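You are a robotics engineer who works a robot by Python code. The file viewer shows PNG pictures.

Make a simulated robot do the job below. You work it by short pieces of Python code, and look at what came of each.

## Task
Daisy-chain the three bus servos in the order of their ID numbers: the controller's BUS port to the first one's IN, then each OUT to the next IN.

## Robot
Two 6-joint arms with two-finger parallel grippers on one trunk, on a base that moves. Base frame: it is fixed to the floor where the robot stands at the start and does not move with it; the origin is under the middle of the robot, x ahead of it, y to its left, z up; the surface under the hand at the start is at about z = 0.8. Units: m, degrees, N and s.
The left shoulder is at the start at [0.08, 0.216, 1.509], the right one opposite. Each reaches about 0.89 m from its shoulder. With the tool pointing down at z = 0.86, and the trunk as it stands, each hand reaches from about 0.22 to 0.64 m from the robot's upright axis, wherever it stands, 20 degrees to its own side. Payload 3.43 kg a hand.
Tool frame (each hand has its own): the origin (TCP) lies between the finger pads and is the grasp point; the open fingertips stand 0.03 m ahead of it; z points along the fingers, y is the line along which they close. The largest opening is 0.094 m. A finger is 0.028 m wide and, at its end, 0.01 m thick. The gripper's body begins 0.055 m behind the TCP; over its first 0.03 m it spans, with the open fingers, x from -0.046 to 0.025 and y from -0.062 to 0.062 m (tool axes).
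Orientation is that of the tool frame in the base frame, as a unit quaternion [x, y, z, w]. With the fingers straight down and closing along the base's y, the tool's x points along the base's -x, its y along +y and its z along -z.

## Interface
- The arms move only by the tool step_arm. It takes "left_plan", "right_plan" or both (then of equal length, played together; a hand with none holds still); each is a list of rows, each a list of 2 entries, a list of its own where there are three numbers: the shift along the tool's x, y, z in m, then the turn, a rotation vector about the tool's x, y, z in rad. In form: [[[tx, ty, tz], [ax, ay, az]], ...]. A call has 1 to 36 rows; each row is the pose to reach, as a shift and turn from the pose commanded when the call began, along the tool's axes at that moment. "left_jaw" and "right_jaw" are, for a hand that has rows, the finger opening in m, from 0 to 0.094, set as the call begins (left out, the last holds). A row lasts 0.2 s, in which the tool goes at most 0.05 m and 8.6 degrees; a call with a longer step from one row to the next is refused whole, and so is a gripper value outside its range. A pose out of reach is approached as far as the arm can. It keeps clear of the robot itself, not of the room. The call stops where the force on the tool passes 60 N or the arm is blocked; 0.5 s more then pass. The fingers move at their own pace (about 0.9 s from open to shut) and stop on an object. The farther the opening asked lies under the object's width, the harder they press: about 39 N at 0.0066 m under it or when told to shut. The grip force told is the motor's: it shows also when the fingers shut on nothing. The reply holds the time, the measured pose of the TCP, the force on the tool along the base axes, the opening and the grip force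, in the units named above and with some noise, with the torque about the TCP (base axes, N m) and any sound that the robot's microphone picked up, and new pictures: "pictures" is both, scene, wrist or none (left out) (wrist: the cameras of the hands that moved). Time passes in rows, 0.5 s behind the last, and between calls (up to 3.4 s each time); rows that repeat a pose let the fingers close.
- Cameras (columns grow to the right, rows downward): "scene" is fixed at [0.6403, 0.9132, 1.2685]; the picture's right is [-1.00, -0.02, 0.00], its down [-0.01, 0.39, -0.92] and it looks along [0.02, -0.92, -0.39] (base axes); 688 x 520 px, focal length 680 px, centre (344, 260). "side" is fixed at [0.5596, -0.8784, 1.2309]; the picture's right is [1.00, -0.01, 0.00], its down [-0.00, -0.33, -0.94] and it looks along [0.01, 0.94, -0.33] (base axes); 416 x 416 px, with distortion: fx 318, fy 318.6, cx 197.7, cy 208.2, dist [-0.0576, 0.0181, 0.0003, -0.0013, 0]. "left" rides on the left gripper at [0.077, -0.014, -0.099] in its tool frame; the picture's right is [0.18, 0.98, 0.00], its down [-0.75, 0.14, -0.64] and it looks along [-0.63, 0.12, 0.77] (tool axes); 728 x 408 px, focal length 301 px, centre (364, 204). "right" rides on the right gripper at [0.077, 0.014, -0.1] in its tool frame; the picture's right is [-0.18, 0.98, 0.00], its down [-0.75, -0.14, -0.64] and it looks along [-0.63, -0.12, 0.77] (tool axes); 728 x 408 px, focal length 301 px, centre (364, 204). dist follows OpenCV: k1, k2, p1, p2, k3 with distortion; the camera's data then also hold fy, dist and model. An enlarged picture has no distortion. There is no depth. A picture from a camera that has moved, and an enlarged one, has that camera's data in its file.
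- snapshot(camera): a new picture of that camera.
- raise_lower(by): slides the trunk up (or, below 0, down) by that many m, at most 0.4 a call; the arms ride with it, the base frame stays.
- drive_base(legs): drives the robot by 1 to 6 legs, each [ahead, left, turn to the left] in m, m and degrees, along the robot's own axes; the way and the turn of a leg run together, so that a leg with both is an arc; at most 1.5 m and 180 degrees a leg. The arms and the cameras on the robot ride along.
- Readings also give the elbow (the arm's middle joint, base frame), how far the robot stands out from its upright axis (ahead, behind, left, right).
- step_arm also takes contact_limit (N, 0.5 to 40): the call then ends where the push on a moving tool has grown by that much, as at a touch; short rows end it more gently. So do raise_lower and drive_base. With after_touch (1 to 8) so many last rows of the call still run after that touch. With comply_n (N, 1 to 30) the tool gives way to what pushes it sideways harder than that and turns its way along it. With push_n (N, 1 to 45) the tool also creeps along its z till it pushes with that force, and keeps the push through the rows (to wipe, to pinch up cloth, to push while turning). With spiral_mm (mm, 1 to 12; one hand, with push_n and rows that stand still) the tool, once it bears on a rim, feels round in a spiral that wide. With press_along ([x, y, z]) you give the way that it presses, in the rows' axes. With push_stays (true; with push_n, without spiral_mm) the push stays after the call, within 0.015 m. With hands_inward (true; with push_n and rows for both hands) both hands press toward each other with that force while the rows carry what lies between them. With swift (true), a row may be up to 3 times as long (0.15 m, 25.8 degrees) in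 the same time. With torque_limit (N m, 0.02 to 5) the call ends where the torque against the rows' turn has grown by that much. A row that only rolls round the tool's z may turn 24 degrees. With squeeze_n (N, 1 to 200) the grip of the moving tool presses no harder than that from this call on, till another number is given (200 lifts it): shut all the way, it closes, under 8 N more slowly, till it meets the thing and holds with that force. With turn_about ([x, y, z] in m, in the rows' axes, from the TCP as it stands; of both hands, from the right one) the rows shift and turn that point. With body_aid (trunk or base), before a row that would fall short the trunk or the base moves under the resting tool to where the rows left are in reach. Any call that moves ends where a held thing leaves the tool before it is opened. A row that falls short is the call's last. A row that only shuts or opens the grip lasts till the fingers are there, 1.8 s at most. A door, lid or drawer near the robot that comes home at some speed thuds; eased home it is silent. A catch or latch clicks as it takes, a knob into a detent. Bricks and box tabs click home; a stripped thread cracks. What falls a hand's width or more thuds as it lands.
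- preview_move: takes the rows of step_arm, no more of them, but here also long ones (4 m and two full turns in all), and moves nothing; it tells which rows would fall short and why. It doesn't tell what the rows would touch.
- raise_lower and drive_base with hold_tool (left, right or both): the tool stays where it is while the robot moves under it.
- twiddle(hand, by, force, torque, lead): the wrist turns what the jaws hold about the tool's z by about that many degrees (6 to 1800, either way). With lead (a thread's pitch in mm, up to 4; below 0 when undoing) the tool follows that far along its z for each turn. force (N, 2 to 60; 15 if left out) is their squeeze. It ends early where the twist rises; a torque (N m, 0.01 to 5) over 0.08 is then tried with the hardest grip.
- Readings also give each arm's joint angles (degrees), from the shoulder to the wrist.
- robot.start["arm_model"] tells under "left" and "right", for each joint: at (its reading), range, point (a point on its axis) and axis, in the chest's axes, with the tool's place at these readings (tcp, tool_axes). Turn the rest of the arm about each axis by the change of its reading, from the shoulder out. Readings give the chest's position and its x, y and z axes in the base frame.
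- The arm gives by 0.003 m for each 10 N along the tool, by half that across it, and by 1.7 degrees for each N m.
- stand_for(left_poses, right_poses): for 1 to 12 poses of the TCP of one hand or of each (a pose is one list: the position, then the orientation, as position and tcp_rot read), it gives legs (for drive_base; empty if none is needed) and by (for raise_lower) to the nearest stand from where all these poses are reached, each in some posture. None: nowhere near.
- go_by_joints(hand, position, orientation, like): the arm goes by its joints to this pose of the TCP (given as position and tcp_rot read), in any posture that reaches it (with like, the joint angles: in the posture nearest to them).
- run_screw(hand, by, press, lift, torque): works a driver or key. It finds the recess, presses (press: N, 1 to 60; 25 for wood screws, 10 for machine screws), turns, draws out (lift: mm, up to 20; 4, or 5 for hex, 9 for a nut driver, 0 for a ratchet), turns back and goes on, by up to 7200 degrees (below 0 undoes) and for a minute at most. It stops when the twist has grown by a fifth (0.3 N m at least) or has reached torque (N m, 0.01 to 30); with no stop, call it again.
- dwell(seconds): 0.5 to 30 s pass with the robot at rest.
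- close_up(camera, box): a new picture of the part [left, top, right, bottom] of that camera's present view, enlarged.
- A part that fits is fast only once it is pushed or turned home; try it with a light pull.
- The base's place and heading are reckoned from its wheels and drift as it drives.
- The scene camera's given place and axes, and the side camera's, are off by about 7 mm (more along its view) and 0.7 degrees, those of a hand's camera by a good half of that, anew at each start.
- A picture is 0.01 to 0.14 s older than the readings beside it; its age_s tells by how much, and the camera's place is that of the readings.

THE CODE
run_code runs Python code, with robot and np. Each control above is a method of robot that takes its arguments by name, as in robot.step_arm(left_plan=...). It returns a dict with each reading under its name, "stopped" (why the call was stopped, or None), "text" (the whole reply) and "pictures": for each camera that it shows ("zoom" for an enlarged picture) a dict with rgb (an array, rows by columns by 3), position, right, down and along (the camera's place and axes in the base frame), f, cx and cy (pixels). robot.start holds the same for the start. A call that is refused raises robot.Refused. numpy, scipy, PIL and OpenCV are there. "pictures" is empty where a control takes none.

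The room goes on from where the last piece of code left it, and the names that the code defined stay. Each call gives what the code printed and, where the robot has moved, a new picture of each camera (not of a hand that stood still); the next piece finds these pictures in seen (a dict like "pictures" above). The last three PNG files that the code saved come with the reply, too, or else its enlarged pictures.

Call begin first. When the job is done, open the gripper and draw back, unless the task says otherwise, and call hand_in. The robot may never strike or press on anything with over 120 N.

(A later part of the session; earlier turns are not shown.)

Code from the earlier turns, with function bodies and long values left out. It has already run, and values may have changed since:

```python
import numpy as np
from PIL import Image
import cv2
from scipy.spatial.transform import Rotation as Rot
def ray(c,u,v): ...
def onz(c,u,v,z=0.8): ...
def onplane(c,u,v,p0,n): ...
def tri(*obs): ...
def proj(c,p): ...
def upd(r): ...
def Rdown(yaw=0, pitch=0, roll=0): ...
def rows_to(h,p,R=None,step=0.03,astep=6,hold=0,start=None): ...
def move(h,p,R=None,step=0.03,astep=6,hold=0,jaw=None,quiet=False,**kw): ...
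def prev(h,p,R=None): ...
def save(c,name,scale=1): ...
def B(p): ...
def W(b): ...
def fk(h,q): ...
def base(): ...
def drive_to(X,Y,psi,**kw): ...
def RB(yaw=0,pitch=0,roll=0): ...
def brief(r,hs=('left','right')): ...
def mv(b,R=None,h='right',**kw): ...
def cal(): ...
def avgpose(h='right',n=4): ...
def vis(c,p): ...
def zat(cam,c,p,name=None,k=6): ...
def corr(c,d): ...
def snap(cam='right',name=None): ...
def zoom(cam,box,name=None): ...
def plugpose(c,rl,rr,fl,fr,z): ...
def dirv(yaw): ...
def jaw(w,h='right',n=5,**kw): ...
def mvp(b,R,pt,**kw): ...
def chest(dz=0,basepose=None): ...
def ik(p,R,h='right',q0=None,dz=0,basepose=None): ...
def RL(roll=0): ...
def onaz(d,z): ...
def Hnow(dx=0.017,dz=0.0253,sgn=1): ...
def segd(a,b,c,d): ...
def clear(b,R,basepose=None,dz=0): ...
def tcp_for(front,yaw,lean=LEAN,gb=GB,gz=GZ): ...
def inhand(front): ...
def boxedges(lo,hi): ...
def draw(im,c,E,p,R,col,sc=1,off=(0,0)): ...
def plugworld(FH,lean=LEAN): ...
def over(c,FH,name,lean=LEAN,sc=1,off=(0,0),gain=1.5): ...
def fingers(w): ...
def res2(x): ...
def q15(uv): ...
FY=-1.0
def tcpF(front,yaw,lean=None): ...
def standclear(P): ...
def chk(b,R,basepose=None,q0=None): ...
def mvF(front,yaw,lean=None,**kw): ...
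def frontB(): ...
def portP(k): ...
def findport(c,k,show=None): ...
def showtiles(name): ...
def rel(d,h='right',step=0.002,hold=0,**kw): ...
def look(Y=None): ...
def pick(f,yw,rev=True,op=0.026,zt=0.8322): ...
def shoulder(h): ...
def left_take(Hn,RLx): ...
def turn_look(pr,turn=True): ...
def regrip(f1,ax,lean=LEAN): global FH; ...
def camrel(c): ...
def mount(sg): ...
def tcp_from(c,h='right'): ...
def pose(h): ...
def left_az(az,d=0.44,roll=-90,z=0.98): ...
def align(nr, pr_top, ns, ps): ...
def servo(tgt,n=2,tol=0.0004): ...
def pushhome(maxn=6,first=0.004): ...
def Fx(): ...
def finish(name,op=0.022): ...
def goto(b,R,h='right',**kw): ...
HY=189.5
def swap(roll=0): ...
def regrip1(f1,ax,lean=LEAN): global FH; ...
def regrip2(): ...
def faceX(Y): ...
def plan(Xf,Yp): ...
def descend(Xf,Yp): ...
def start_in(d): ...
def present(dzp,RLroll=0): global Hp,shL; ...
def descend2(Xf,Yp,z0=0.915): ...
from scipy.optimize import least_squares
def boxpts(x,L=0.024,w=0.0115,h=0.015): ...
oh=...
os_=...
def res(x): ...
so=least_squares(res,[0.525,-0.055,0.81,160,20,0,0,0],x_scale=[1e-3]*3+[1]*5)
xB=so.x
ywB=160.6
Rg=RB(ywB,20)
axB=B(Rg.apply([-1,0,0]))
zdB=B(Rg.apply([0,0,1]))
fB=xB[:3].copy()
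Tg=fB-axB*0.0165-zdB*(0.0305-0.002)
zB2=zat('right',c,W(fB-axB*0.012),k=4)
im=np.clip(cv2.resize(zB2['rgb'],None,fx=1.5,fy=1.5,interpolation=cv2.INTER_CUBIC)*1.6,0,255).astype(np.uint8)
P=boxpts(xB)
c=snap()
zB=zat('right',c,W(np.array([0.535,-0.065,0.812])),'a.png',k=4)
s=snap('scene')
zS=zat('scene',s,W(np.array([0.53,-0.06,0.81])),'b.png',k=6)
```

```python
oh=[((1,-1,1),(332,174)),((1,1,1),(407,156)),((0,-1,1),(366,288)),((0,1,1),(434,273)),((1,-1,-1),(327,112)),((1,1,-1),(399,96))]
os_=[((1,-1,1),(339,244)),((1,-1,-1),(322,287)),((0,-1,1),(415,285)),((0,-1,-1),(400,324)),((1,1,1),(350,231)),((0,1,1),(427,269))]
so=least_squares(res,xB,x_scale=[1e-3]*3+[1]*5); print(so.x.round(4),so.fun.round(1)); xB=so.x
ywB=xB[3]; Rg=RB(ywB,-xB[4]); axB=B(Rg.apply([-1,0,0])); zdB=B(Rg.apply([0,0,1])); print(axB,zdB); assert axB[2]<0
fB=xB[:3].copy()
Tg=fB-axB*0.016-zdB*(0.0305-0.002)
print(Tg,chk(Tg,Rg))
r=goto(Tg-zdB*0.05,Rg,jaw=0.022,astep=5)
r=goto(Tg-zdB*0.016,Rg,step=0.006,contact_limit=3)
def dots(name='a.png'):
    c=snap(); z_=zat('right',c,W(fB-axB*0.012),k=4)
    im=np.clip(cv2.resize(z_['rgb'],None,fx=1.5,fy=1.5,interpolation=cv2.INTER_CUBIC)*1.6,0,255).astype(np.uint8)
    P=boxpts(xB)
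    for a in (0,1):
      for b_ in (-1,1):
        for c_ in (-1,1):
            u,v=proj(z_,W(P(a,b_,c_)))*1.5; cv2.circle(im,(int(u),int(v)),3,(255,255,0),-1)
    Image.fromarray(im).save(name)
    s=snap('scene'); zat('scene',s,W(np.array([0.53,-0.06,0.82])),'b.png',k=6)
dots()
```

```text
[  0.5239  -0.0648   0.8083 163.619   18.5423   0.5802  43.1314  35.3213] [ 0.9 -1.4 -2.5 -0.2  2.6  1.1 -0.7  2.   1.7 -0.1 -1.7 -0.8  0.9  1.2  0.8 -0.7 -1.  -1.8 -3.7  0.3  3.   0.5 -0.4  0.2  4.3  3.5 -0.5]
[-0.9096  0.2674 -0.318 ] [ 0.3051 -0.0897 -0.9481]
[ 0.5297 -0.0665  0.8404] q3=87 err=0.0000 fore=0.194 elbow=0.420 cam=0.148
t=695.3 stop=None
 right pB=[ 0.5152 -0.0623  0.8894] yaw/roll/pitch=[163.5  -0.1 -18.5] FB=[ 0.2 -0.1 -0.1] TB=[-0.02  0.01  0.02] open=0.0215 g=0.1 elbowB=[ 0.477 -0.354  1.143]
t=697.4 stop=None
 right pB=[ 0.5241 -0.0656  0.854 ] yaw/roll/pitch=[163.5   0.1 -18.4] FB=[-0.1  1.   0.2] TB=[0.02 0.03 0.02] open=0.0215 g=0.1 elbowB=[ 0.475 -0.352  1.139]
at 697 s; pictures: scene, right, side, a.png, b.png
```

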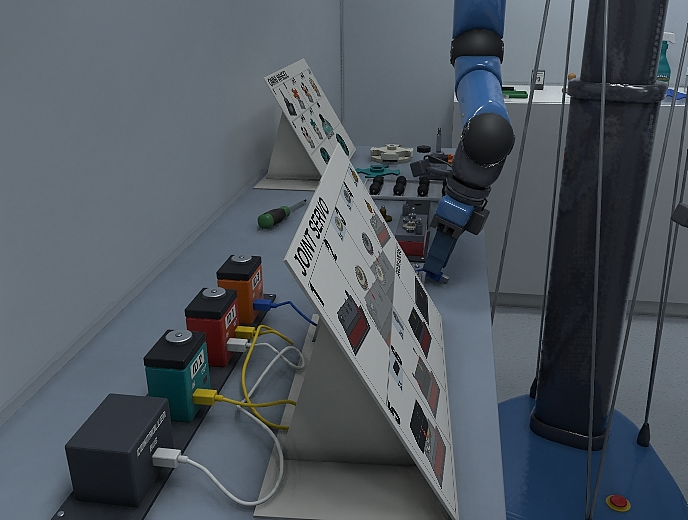

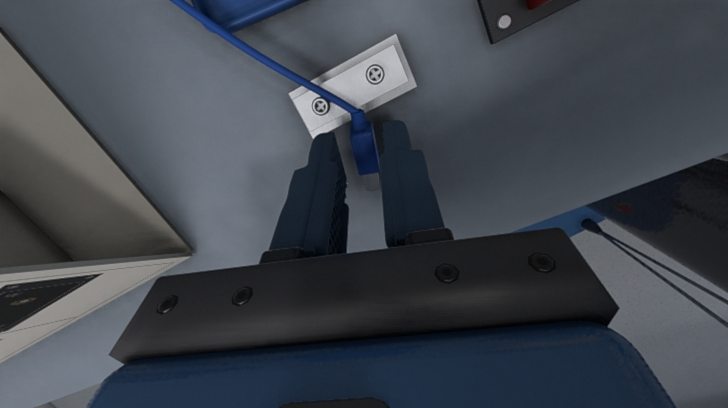

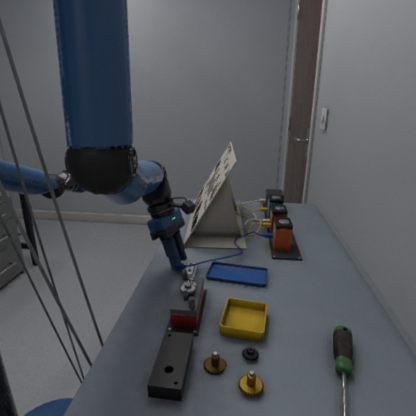

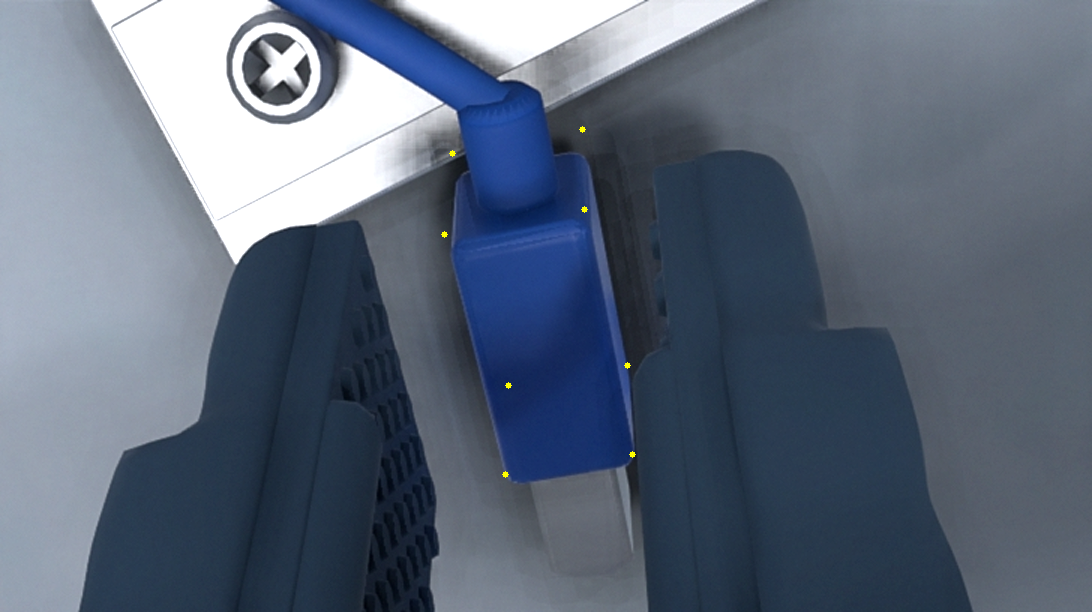

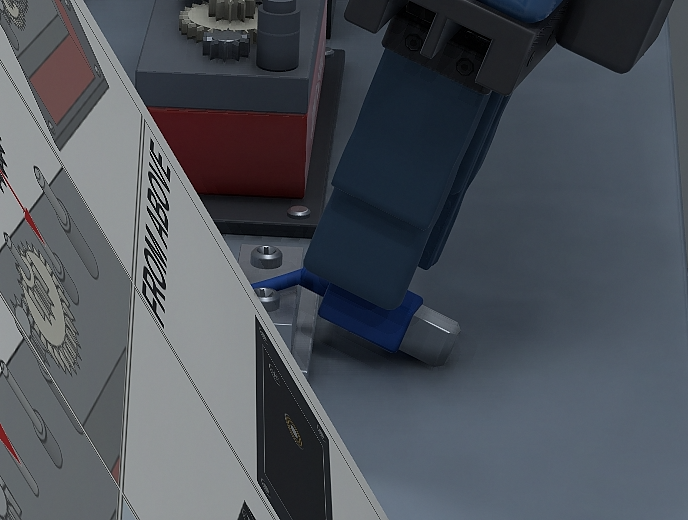

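```python
r=rel(zdB*0.0175+axB*0.001,step=0.002,contact_limit=2.5,hold=1)
if r['stopped']: r=rel(-zdB*0.001,hold=1)
dots()
```

```text
t=699.8 stop=stopped in row 10 (right hand): the force on the tool changed by as much as was asked; the commanded pose now lies on the row's line, as far along as the tool got
 right pB=[ 0.5267 -0.0664  0.8414] yaw/roll/pitch=[163.5   0.1 -18.4] FB=[-1.4 -0.   1.8] TB=[ 0.   -0.02  0.  ] open=0.0218 g=0.1 elbowB=[ 0.48  -0.352  1.144]
   front [ 0.5125 -0.0617  0.8126]
t=700.2 stop=None
 right pB=[ 0.5271 -0.0655  0.8409] yaw/roll/pitch=[163.5   0.1 -18.4] FB=[-0.8 -0.5  0.5] TB=[-0.05 -0.02  0.01] open=0.0220 g=0.1 elbowB=[ 0.48  -0.352  1.144]
   front [ 0.5112 -0.0606  0.8144]
at 700 s; pictures: scene, right, side, a.png, b.png
```

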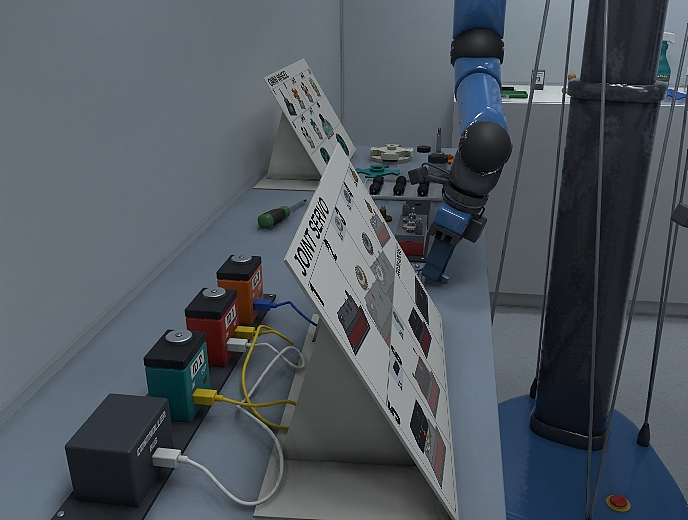

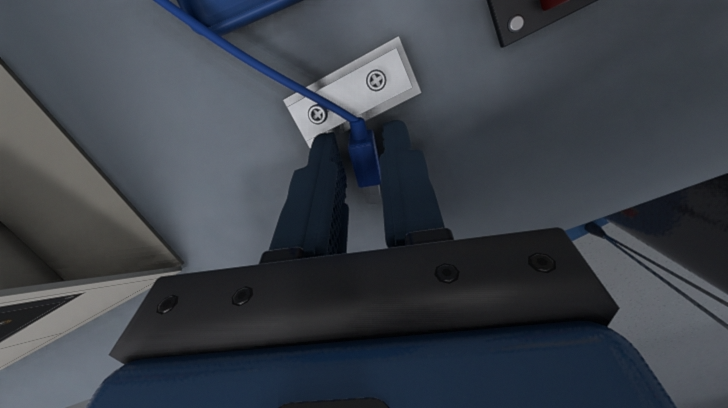

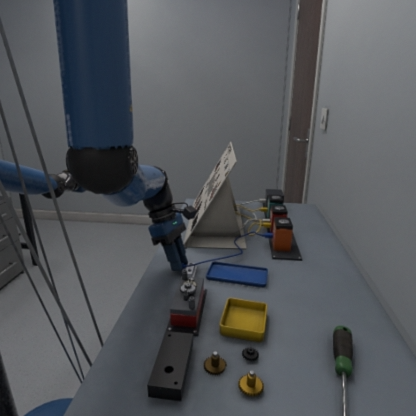

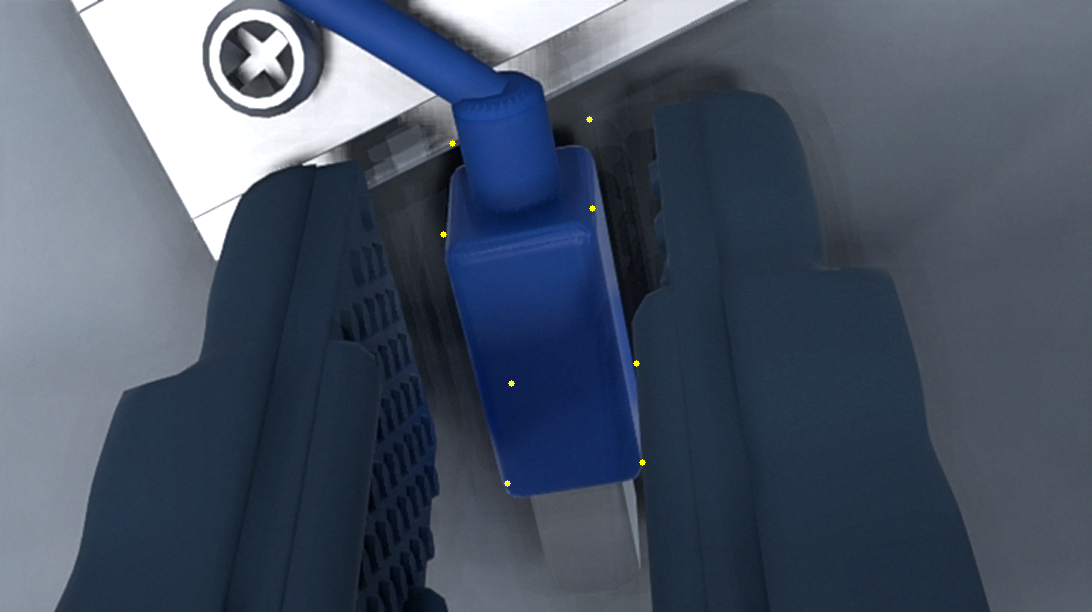

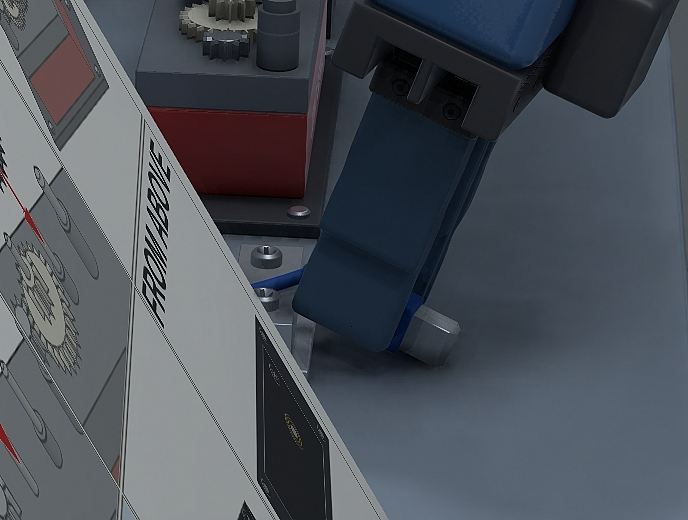

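```python
ps=[]
r=jaw(0.0,squeeze_n=30); 
p,R=pose('right'); ft=R.inv().apply(W(fB+axB*0.001)-p); print('front in tool',ft)
r=rel(-zdB*0.03,step=0.006,contact_limit=4,hold=1)
p,R=pose('right')
r=mv(B(p)+[0.02,0,0.05],RB(ywB),step=0.008,astep=4,hold=2)
p,R=pose('right'); fw=p+R.apply(ft)
c=snap(); zat('right',c,fw,'a.png',k=4)
s=snap('side'); zat('side',s,fw,'c.png',k=6)
s=snap('scene'); zat('scene',s,fw,'b.png',k=6)
```

```text
t=702.2 stop=None
 right pB=[ 0.5261 -0.0671  0.8416] yaw/roll/pitch=[163.5   0.1 -18.4] FB=[-0.4 -0.9  0.5] TB=[0.01 0.   0.  ] open=0.0108 g=27.7 elbowB=[ 0.48  -0.352  1.144]
front in tool [-0.0152 -0.0001  0.0312]
t=703.8 stop=None
 right pB=[ 0.5165 -0.0632  0.8696] yaw/roll/pitch=[163.5   0.1 -18.4] FB=[ 0.2  0.6 -0.5] TB=[0.03 0.02 0.  ] open=0.0108 g=27.0 elbowB=[ 0.479 -0.352  1.144]
   front [ 0.5021 -0.0594  0.8425]
t=705.8 stop=None
 right pB=[ 0.539  -0.063   0.9206] yaw/roll/pitch=[163.6  -0.2   0. ] FB=[-0.1 -0.1 -0.6] TB=[ 0.02 -0.02  0.03] open=0.0108 g=26.7 elbowB=[ 0.46  -0.372  1.144]
at 706 s; pictures: scene, right, side, a.png, c.png, b.png
```

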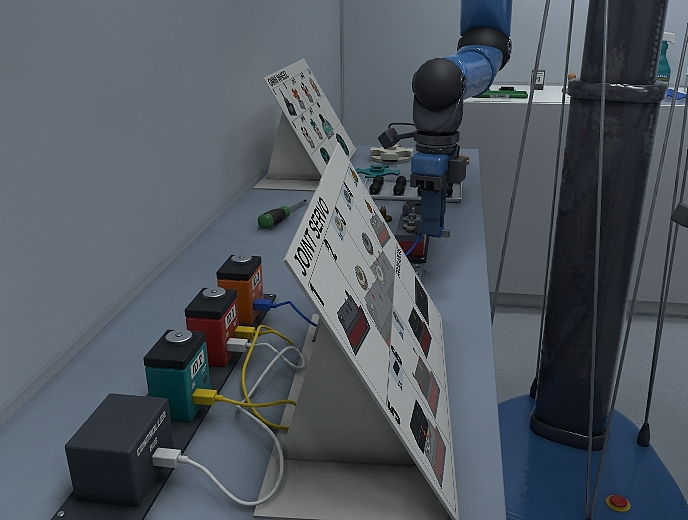

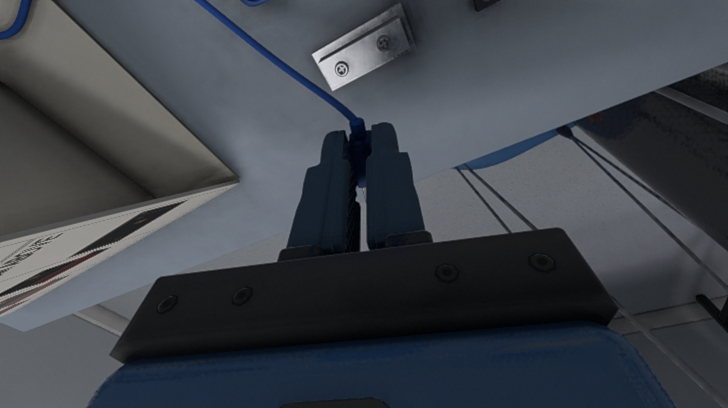

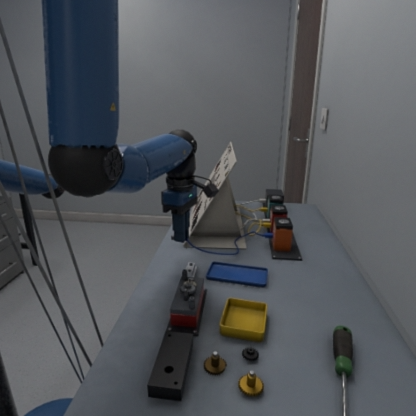

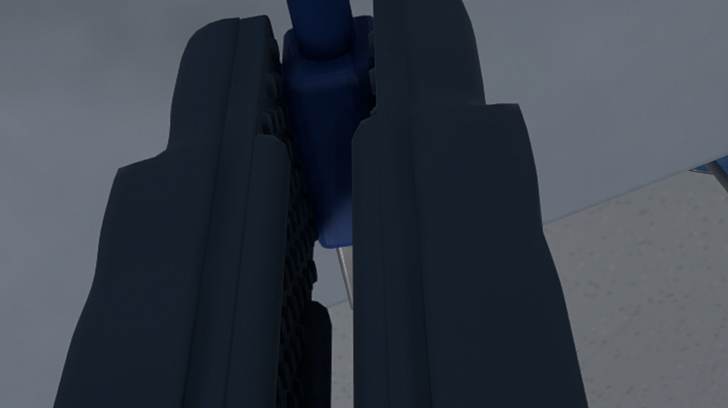

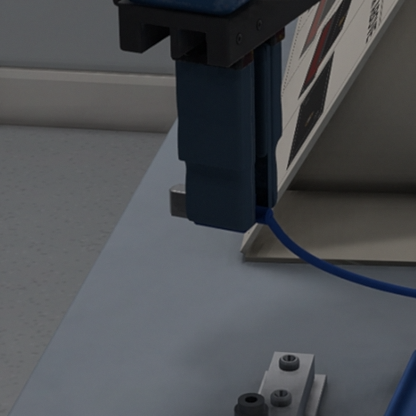

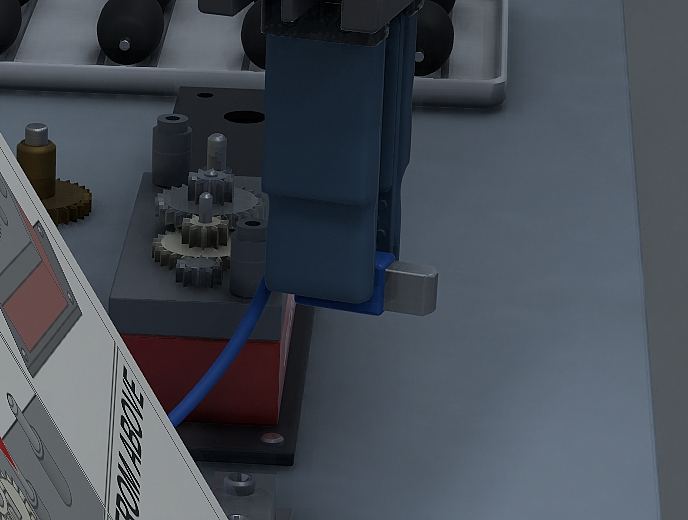

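```python
shL=shoulder('left')*[1,1,0]; Hp=onaz(0.545,0.98); print('H',Hp)
dxp,dzp=0.0155,0.0305
r=goto(Hp-dirv(HY)*dxp+[0,0,dzp],RB(HY),step=0.012,astep=4)
r=left_az(HY-180,d=0.45,roll=0)
Hn=Hnow(dxp,dzp,-1); print(Hn)
r=goto(Hn+dirv(HY)*0.055,RL(0),h='left',jaw=0.02,astep=8)
r=mv(Hn+dirv(HY)*0.034,RL(0),h='left',step=0.003,contact_limit=3,hold=1)
c=snap(); zat('right',c,W(Hn),'b.png',k=3)
s=snap('side'); zat('side',s,W(Hn),'c.png',k=6)
cl=snap('left'); zat('left',cl,W(Hn),'a.png',k=3)
```

```text
H [ 0.6107 -0.0756  0.98  ]
t=708.5 stop=None
 right pB=[ 0.6242 -0.0736  1.0095] yaw/roll/pitch=[-170.4    0.1    0.1] FB=[ 0.8 -0.2  0.2] TB=[-0.02  0.01  0.02] open=0.0108 g=26.7 elbowB=[ 0.464 -0.341  1.142]
t=716.1 stop=None
 left pB=[ 0.5195 -0.0932  0.9796] yaw/roll/pitch=[ 9.8 -0.2 90. ] FB=[-0.5 -0.4 -0.5] TB=[0.02 0.02 0.03] open=0.0200 g=0.1 elbowB=[ 0.048 -0.171  1.143]
[ 0.6093 -0.0774  0.9805]
t=717.2 stop=None
 left pB=[ 0.5552 -0.0874  0.9828] yaw/roll/pitch=[ 9.3 -0.2 90.2] FB=[-0.2 -0.2 -1. ] TB=[0.   0.   0.02] open=0.0200 g=0.2 elbowB=[ 0.08  -0.163  1.138]
t=719.5 stop=None
 left pB=[ 0.5767 -0.0823  0.9791] yaw/roll/pitch=[ 9.5  0.2 90.2] FB=[-0.2  0.4 -0.1] TB=[ 0.   -0.01  0.02] open=0.0200 g=0.0 elbowB=[ 0.106 -0.162  1.143]
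at 719 s; pictures: scene, right, left, side, b.png, c.png, a.png
```

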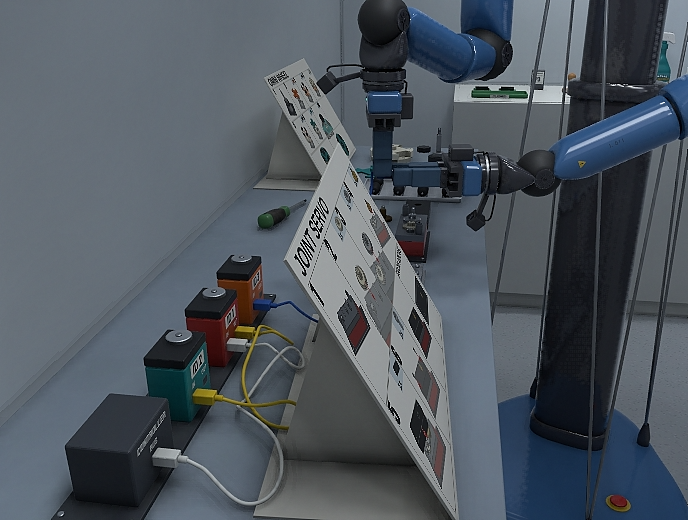

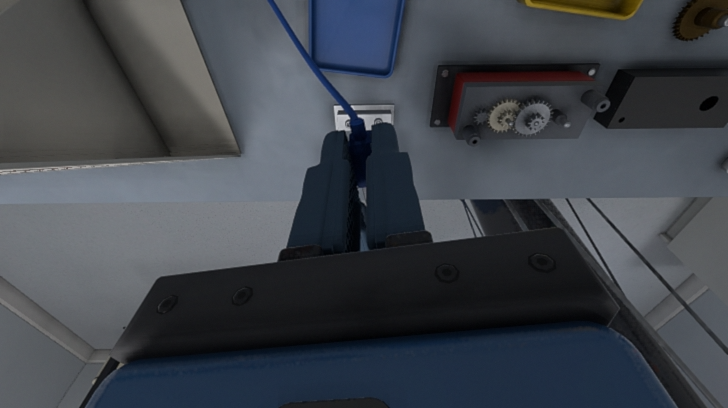

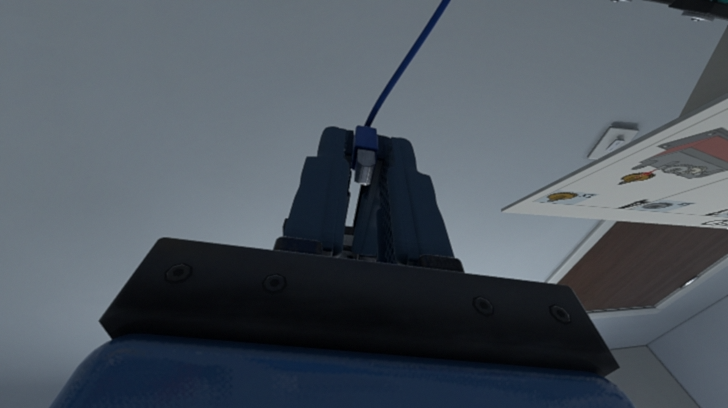

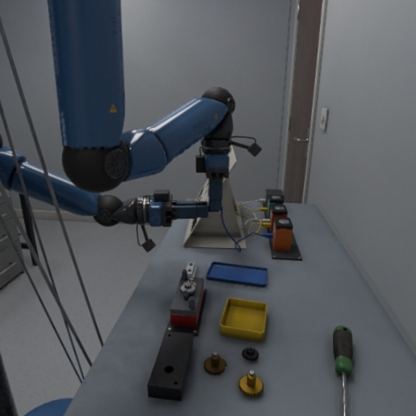

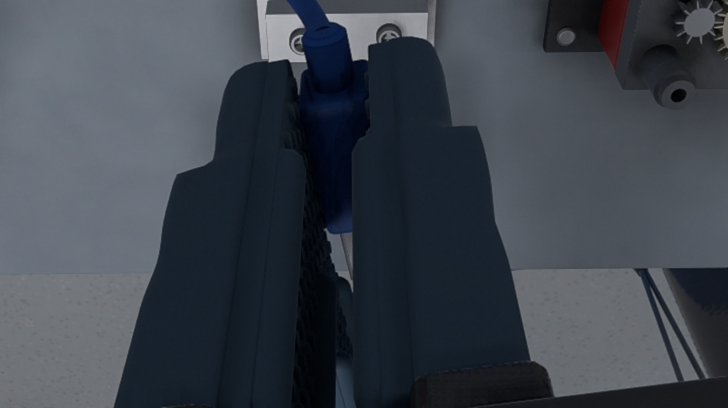

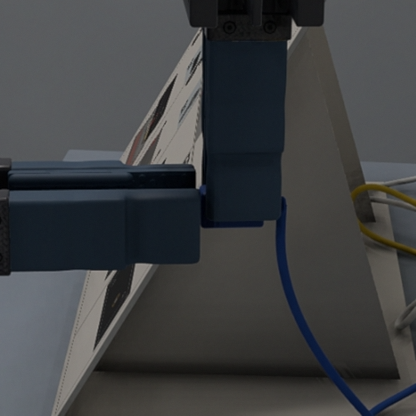

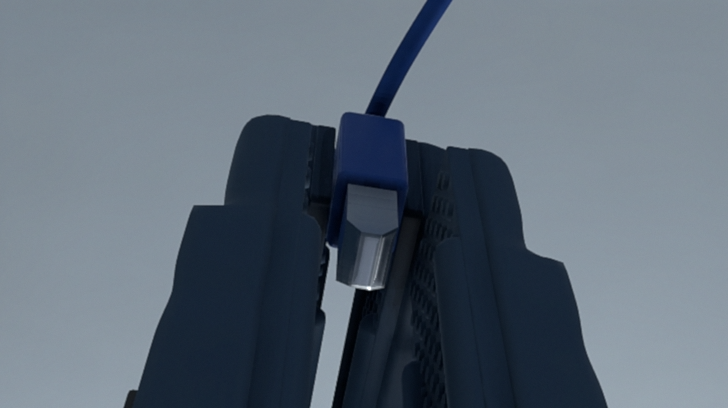

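```python
r=rel(dirv(HY)*0.0013,h='left',hold=2)
s=snap('side'); zat('side',s,W(Hn),'c.png',k=6)
pr=swap(-90); z,ax=turn_look(pr,turn=False)
```

```text
t=720.1 stop=None
 left pB=[ 0.5752 -0.0837  0.9787] yaw/roll/pitch=[ 9.4  0.3 90.2] FB=[-0.   0.7  0.1] TB=[ 0.04  0.03 -0.03] open=0.0200 g=0.1 elbowB=[ 0.106 -0.162  1.146]
   front [ 0.6    -0.0787  0.9901]
t=722.1 stop=None
 left pB=[ 0.5753 -0.0832  0.9792] yaw/roll/pitch=[ 9.5  0.2 90.2] FB=[-0.   1.   0.9] TB=[ 0.02 -0.04  0.03] open=0.0071 g=29.5 elbowB=[ 0.106 -0.162  1.146]
t=722.1 stop=None
 right pB=[ 0.6223 -0.0727  1.01  ] yaw/roll/pitch=[-170.4    0.2    0. ] FB=[ 1.2 -0.3 -1.3] TB=[ 0.   -0.02 -0.01] open=0.0108 g=26.4 elbowB=[ 0.464 -0.341  1.142]
t=723.3 stop=None
 right pB=[ 0.6225 -0.0726  1.0107] yaw/roll/pitch=[-170.4    0.2    0. ] FB=[-0.1 -0.2  0.5] TB=[-0.01 -0.01  0.  ] open=0.0297 g=0.0 elbowB=[ 0.464 -0.341  1.142]
t=723.9 stop=None
 right pB=[ 0.6237 -0.0734  1.038 ] yaw/roll/pitch=[-170.6    0.2   -0.1] FB=[-0.   0.2 -0.1] TB=[ 0.02  0.03 -0.01] open=0.0297 g=0.0 elbowB=[ 0.468 -0.334  1.144]
code75:10: UserWarning: Gimbal lock detected. Setting third angle to zero since it is not possible to uniquely determine all angles.
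  pl,Rl=pose('left'); r=move('left',pl,Rl*Rot.from_euler('z',roll,degrees=True),astep=8,hold=1)
t=726.7 stop=None
 left pB=[ 0.5756 -0.0818  0.9777] yaw/roll/pitch=[ 99.4 -90.   -0. ] FB=[ 0.   0.5 -0.6] TB=[-0.01  0.01  0.  ] open=0.0071 g=29.7 elbowB=[ 0.103 -0.164  1.141]
t=727.3 stop=None
 right pB=[ 0.6264 -0.0742  1.0393] yaw/roll/pitch=[-170.6    0.3    0.1] FB=[ 0.3  0.7 -0.9] TB=[-0.01  0.02 -0.04] open=0.0297 g=0.0 elbowB=[ 0.47  -0.335  1.142]
left axis point [ 0.6085 -0.0763  0.9794]
at 727 s; pictures: scene, right, left, side, c.png, a.png
```

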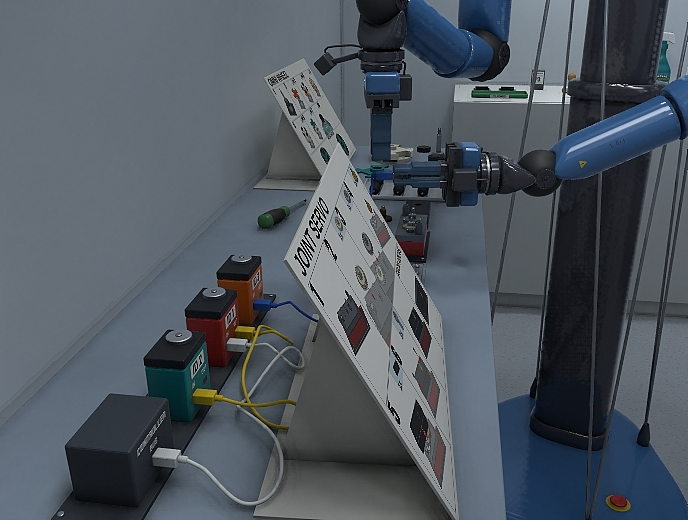

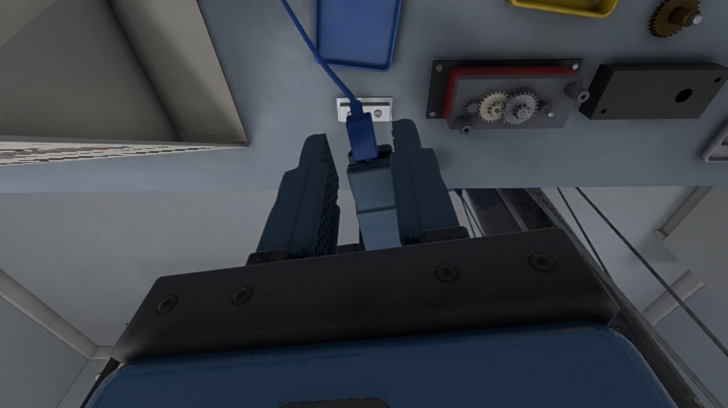

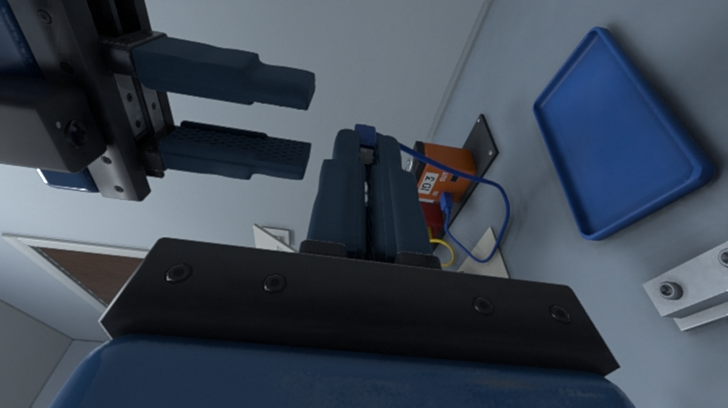

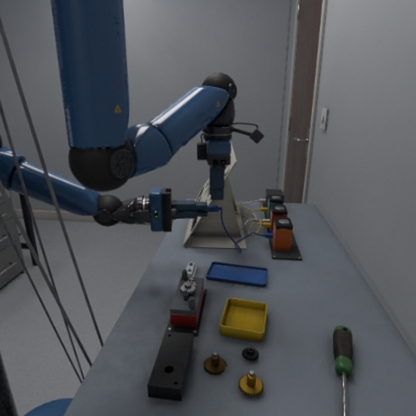

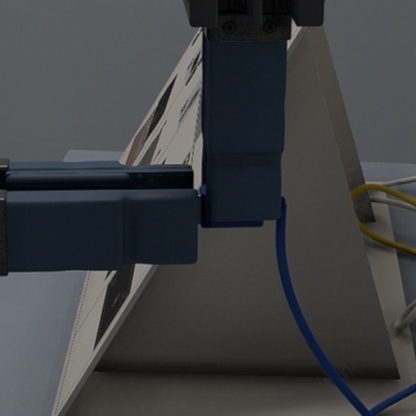

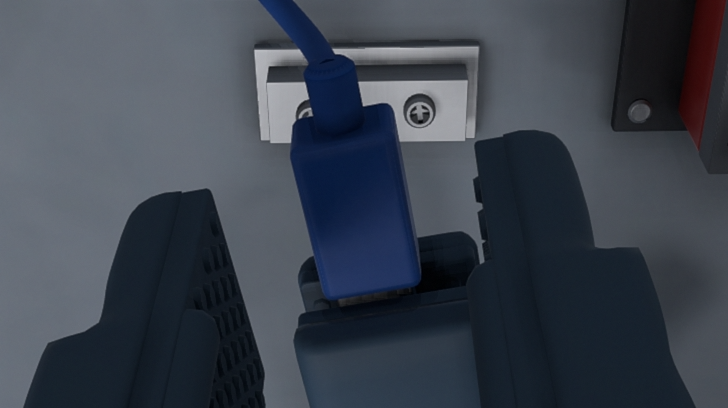

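```python
f1,y1=plugpose(z,(290,158),(398,138),(325,302),(423,285),ax[2]+0.0055)
print(f1,y1,ax)
regrip1(f1-dirv(HY)*0.002,ax)
```

```text
front [ 0.6088 -0.0757  0.9849] len 0.0234 w 0.0150 0.0148 yaw -171.0
[ 0.6088 -0.0757  0.9849] -170.9973652408425 [ 0.6085 -0.0763  0.9794]
t=728.2 stop=None
 right pB=[ 0.6285 -0.0723  1.021 ] yaw/roll/pitch=[-170.4   -0.5   -6. ] FB=[-0.4 -0.2 -0.7] TB=[0.02 0.01 0.  ] open=0.0259 g=0.0 elbowB=[ 0.461 -0.35   1.143]
t=730.2 stop=None
 right pB=[ 0.6286 -0.0689  1.0019] yaw/roll/pitch=[-170.5    0.5   -5.8] FB=[-0.4  0.1  0.5] TB=[ 0.01 -0.01 -0.03] open=0.0259 g=0.0 elbowB=[ 0.461 -0.347  1.142]
at 730 s; pictures: scene, right, side, a.png, b.png, c.png
```

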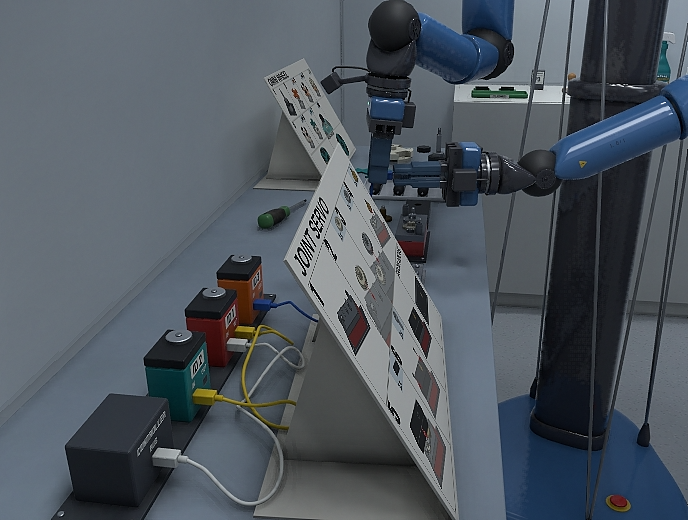

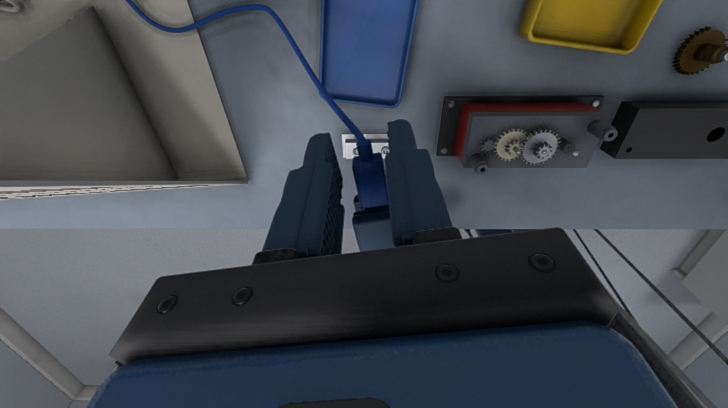

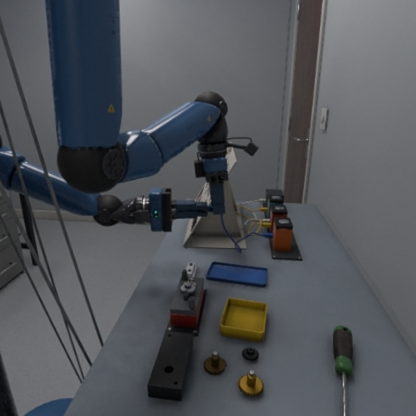

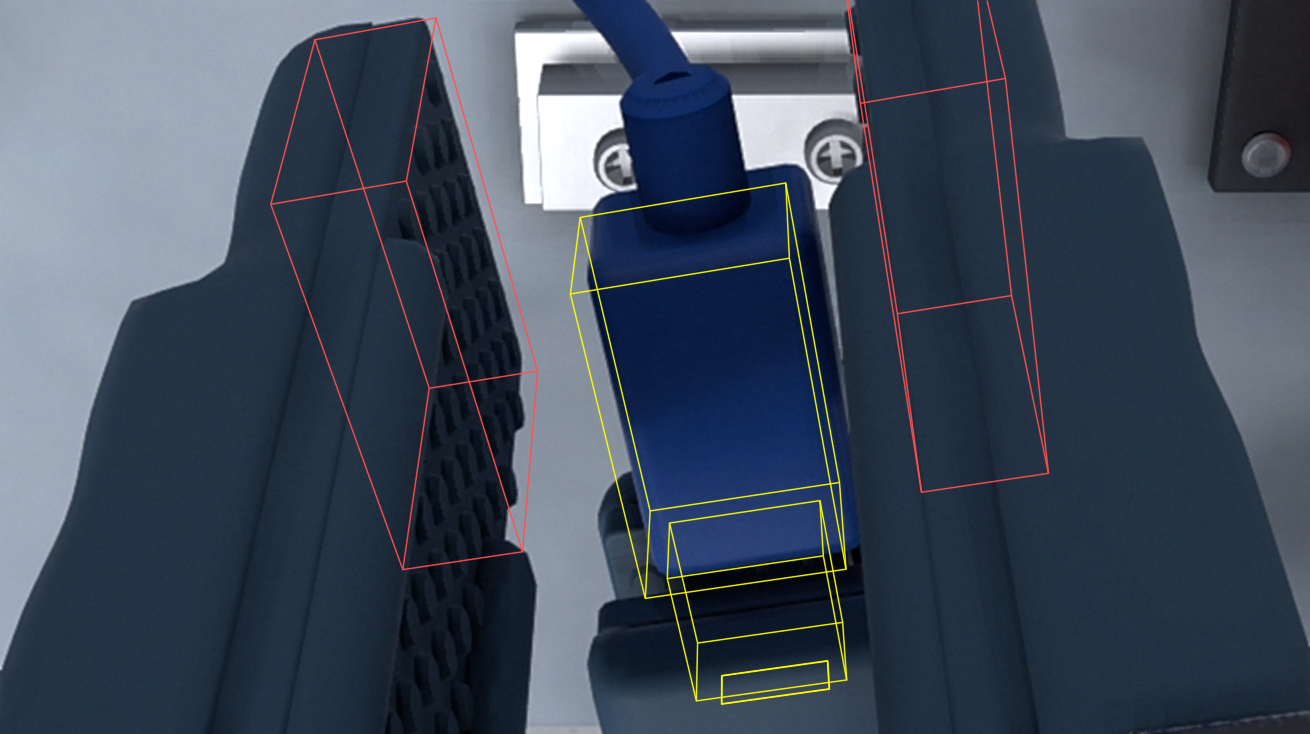

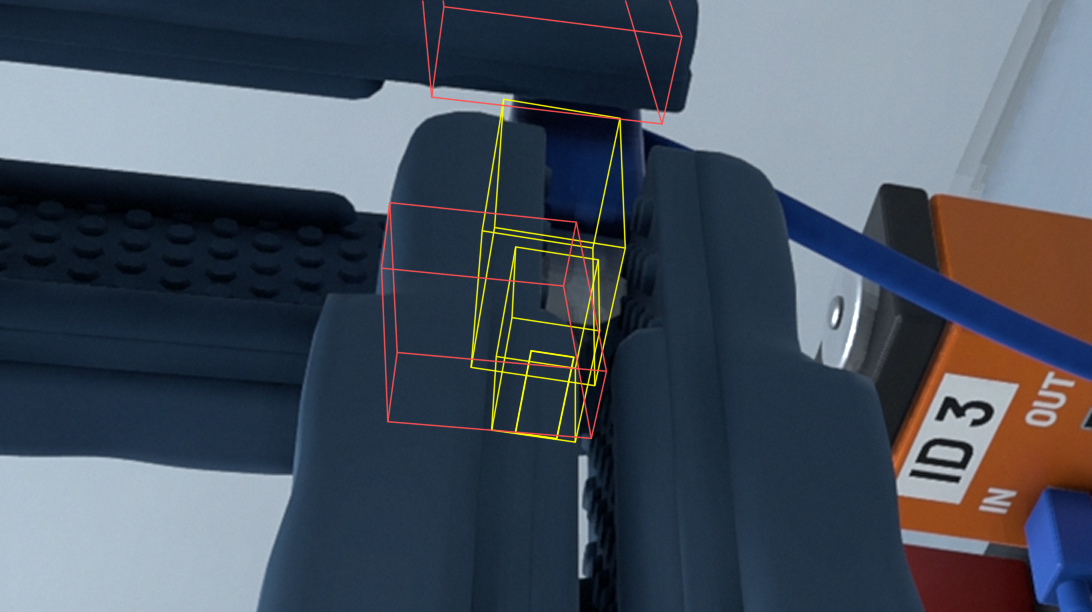

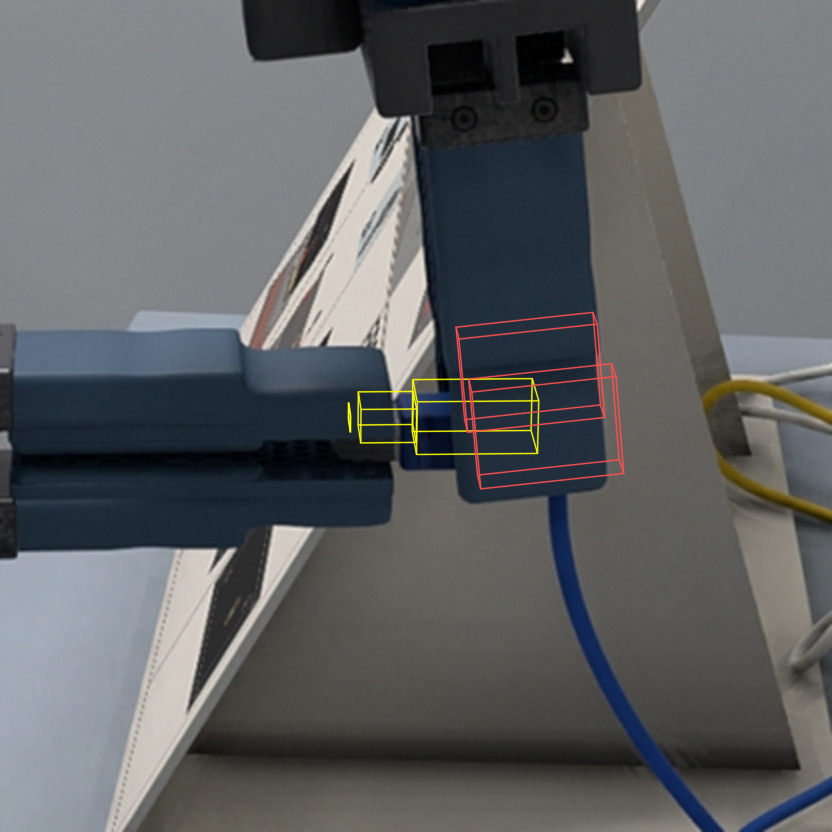

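```python
r=rel(dirv(HY+90)*0.0013-dirv(HY)*0.0014,hold=2)
regrip2()
r=left_az(78)
```

```text
t=730.9 stop=None
 right pB=[ 0.6303 -0.0697  1.0018] yaw/roll/pitch=[-170.5    0.4   -5.8] FB=[-0.2 -0.7  0.3] TB=[ 0.   -0.03  0.02] open=0.0259 g=0.0 elbowB=[ 0.461 -0.349  1.142]
   front [ 0.6092 -0.0748  0.978 ]
t=732.5 stop=None
 right pB=[ 0.6305 -0.0695  1.0017] yaw/roll/pitch=[-170.5    0.4   -6. ] FB=[ 0.  -0.3 -0.2] TB=[-0.04 -0.02  0.02] open=0.0141 g=38.9 elbowB=[ 0.461 -0.349  1.142]
t=732.5 stop=None
 left pB=[ 0.576  -0.0818  0.978 ] yaw/roll/pitch=[ -9.6 -89.6 109. ] FB=[0.3 0.5 0.7] TB=[ 0.01 -0.04  0.  ] open=0.0071 g=29.6 elbowB=[ 0.105 -0.16   1.145]
t=733.7 stop=None
 left pB=[ 0.5761 -0.0817  0.9776] yaw/roll/pitch=[ -9.6 -89.8 109. ] FB=[1.2 0.4 0.3] TB=[ 0.01  0.01 -0.01] open=0.0199 g=0.0 elbowB=[ 0.105 -0.16   1.145]
t=735.0 stop=None
 left pB=[ 0.5176 -0.091   0.9804] yaw/roll/pitch=[ -9.6 -89.8 109. ] FB=[-0.  -0.4 -0.2] TB=[-0.01  0.01 -0.03] open=0.0199 g=0.2 elbowB=[ 0.044 -0.172  1.139]
t=740.8 stop=None
 left pB=[0.1623 0.2634 0.9798] yaw/roll/pitch=[ -47.   -89.9 -145.3] FB=[-0.8 -0.4 -0.5] TB=[-0.02 -0.03 -0.01] open=0.0199 g=0.1 elbowB=[ 0.065 -0.204  1.143]
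at 741 s; pictures: scene, right, left, side, a.png
```

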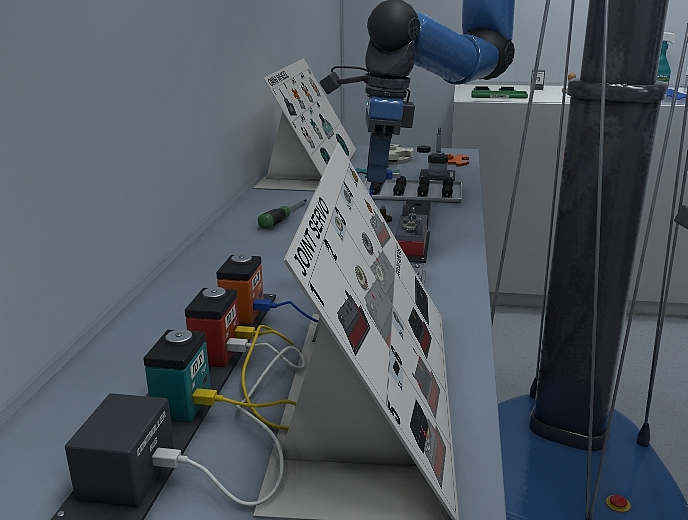

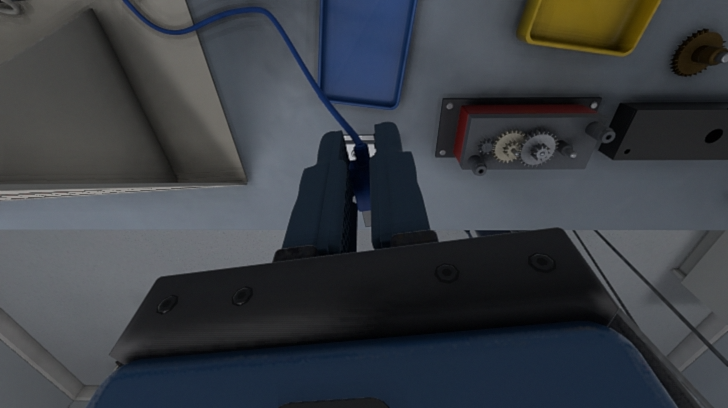

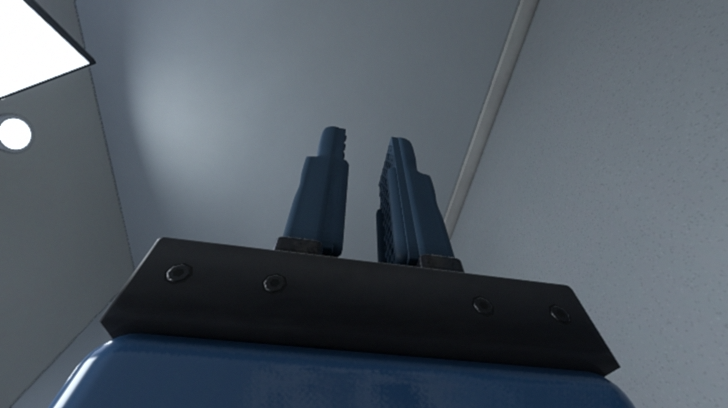

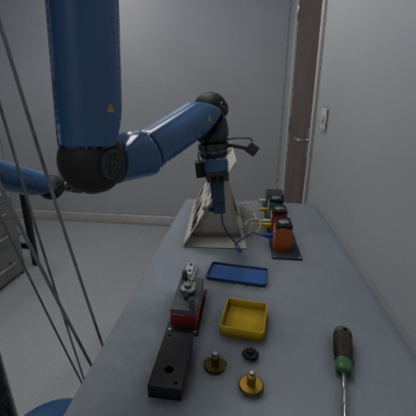

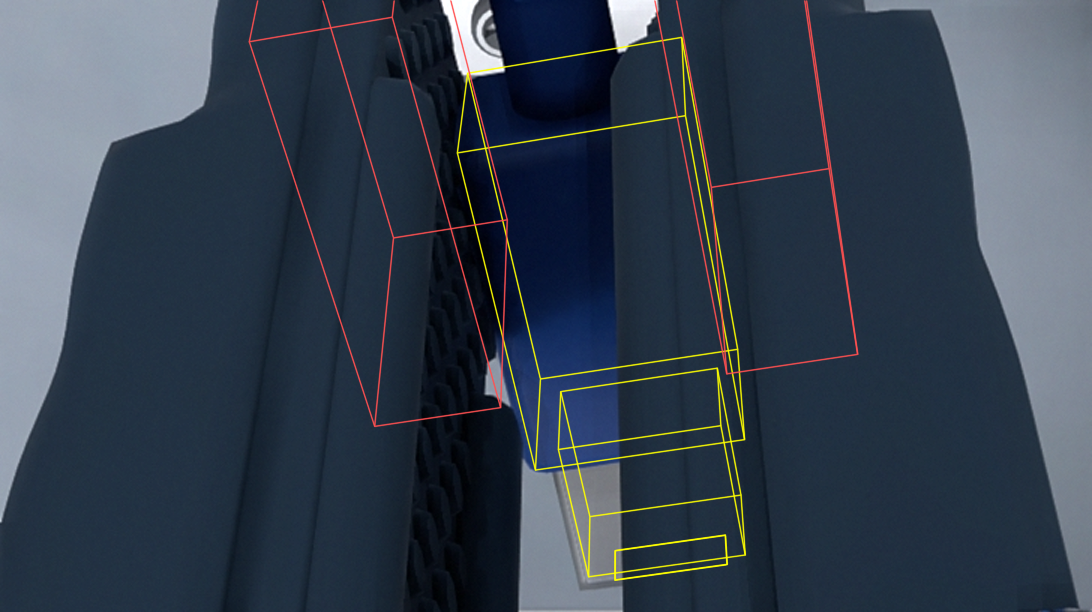

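```python
r=mvF([0.69,-0.05,0.975],130,step=0.015,astep=5); r=mvF([0.76,-0.01,0.965],70,step=0.015,astep=5); r=mvF([0.803,0.05,0.955],FY,-8,step=0.015,astep=5)
r=drive_to(0.25,-0.2,68,contact_limit=3); print(frontB())
s=snap('scene'); zat('scene',s,W(np.array([0.75,0.2,0.87])),'a.png',k=2.5)
```

```text
t=743.7 stop=None
 right pB=[ 0.705  -0.0684  0.9983] yaw/roll/pitch=[129.8  -0.2  -6. ] FB=[-0.2  0.5  0.4] TB=[-0.03 -0.    0.  ] open=0.0141 g=39.4 elbowB=[ 0.494 -0.297  1.143]
t=746.4 stop=None
 right pB=[ 0.7509 -0.0306  0.9866] yaw/roll/pitch=[70.1 -0.1 -6.1] FB=[ 0.4 -0.6 -0.2] TB=[ 0.   -0.01 -0.03] open=0.0141 g=38.6 elbowB=[ 0.543 -0.243  1.154]
t=749.9 stop=None
 right pB=[0.7805 0.0509 0.9816] yaw/roll/pitch=[-1.1 -0.1 -7.9] FB=[-0.3  0.8  0.4] TB=[-0.02  0.02 -0.05] open=0.0141 g=38.8 elbowB=[ 0.594 -0.186  1.188]
drive None (array([ 0.2504, -0.2037]), np.float64(69.2))
[0.805  0.166  0.9581]
at 753 s; pictures: scene, right, left, side, a.png
```

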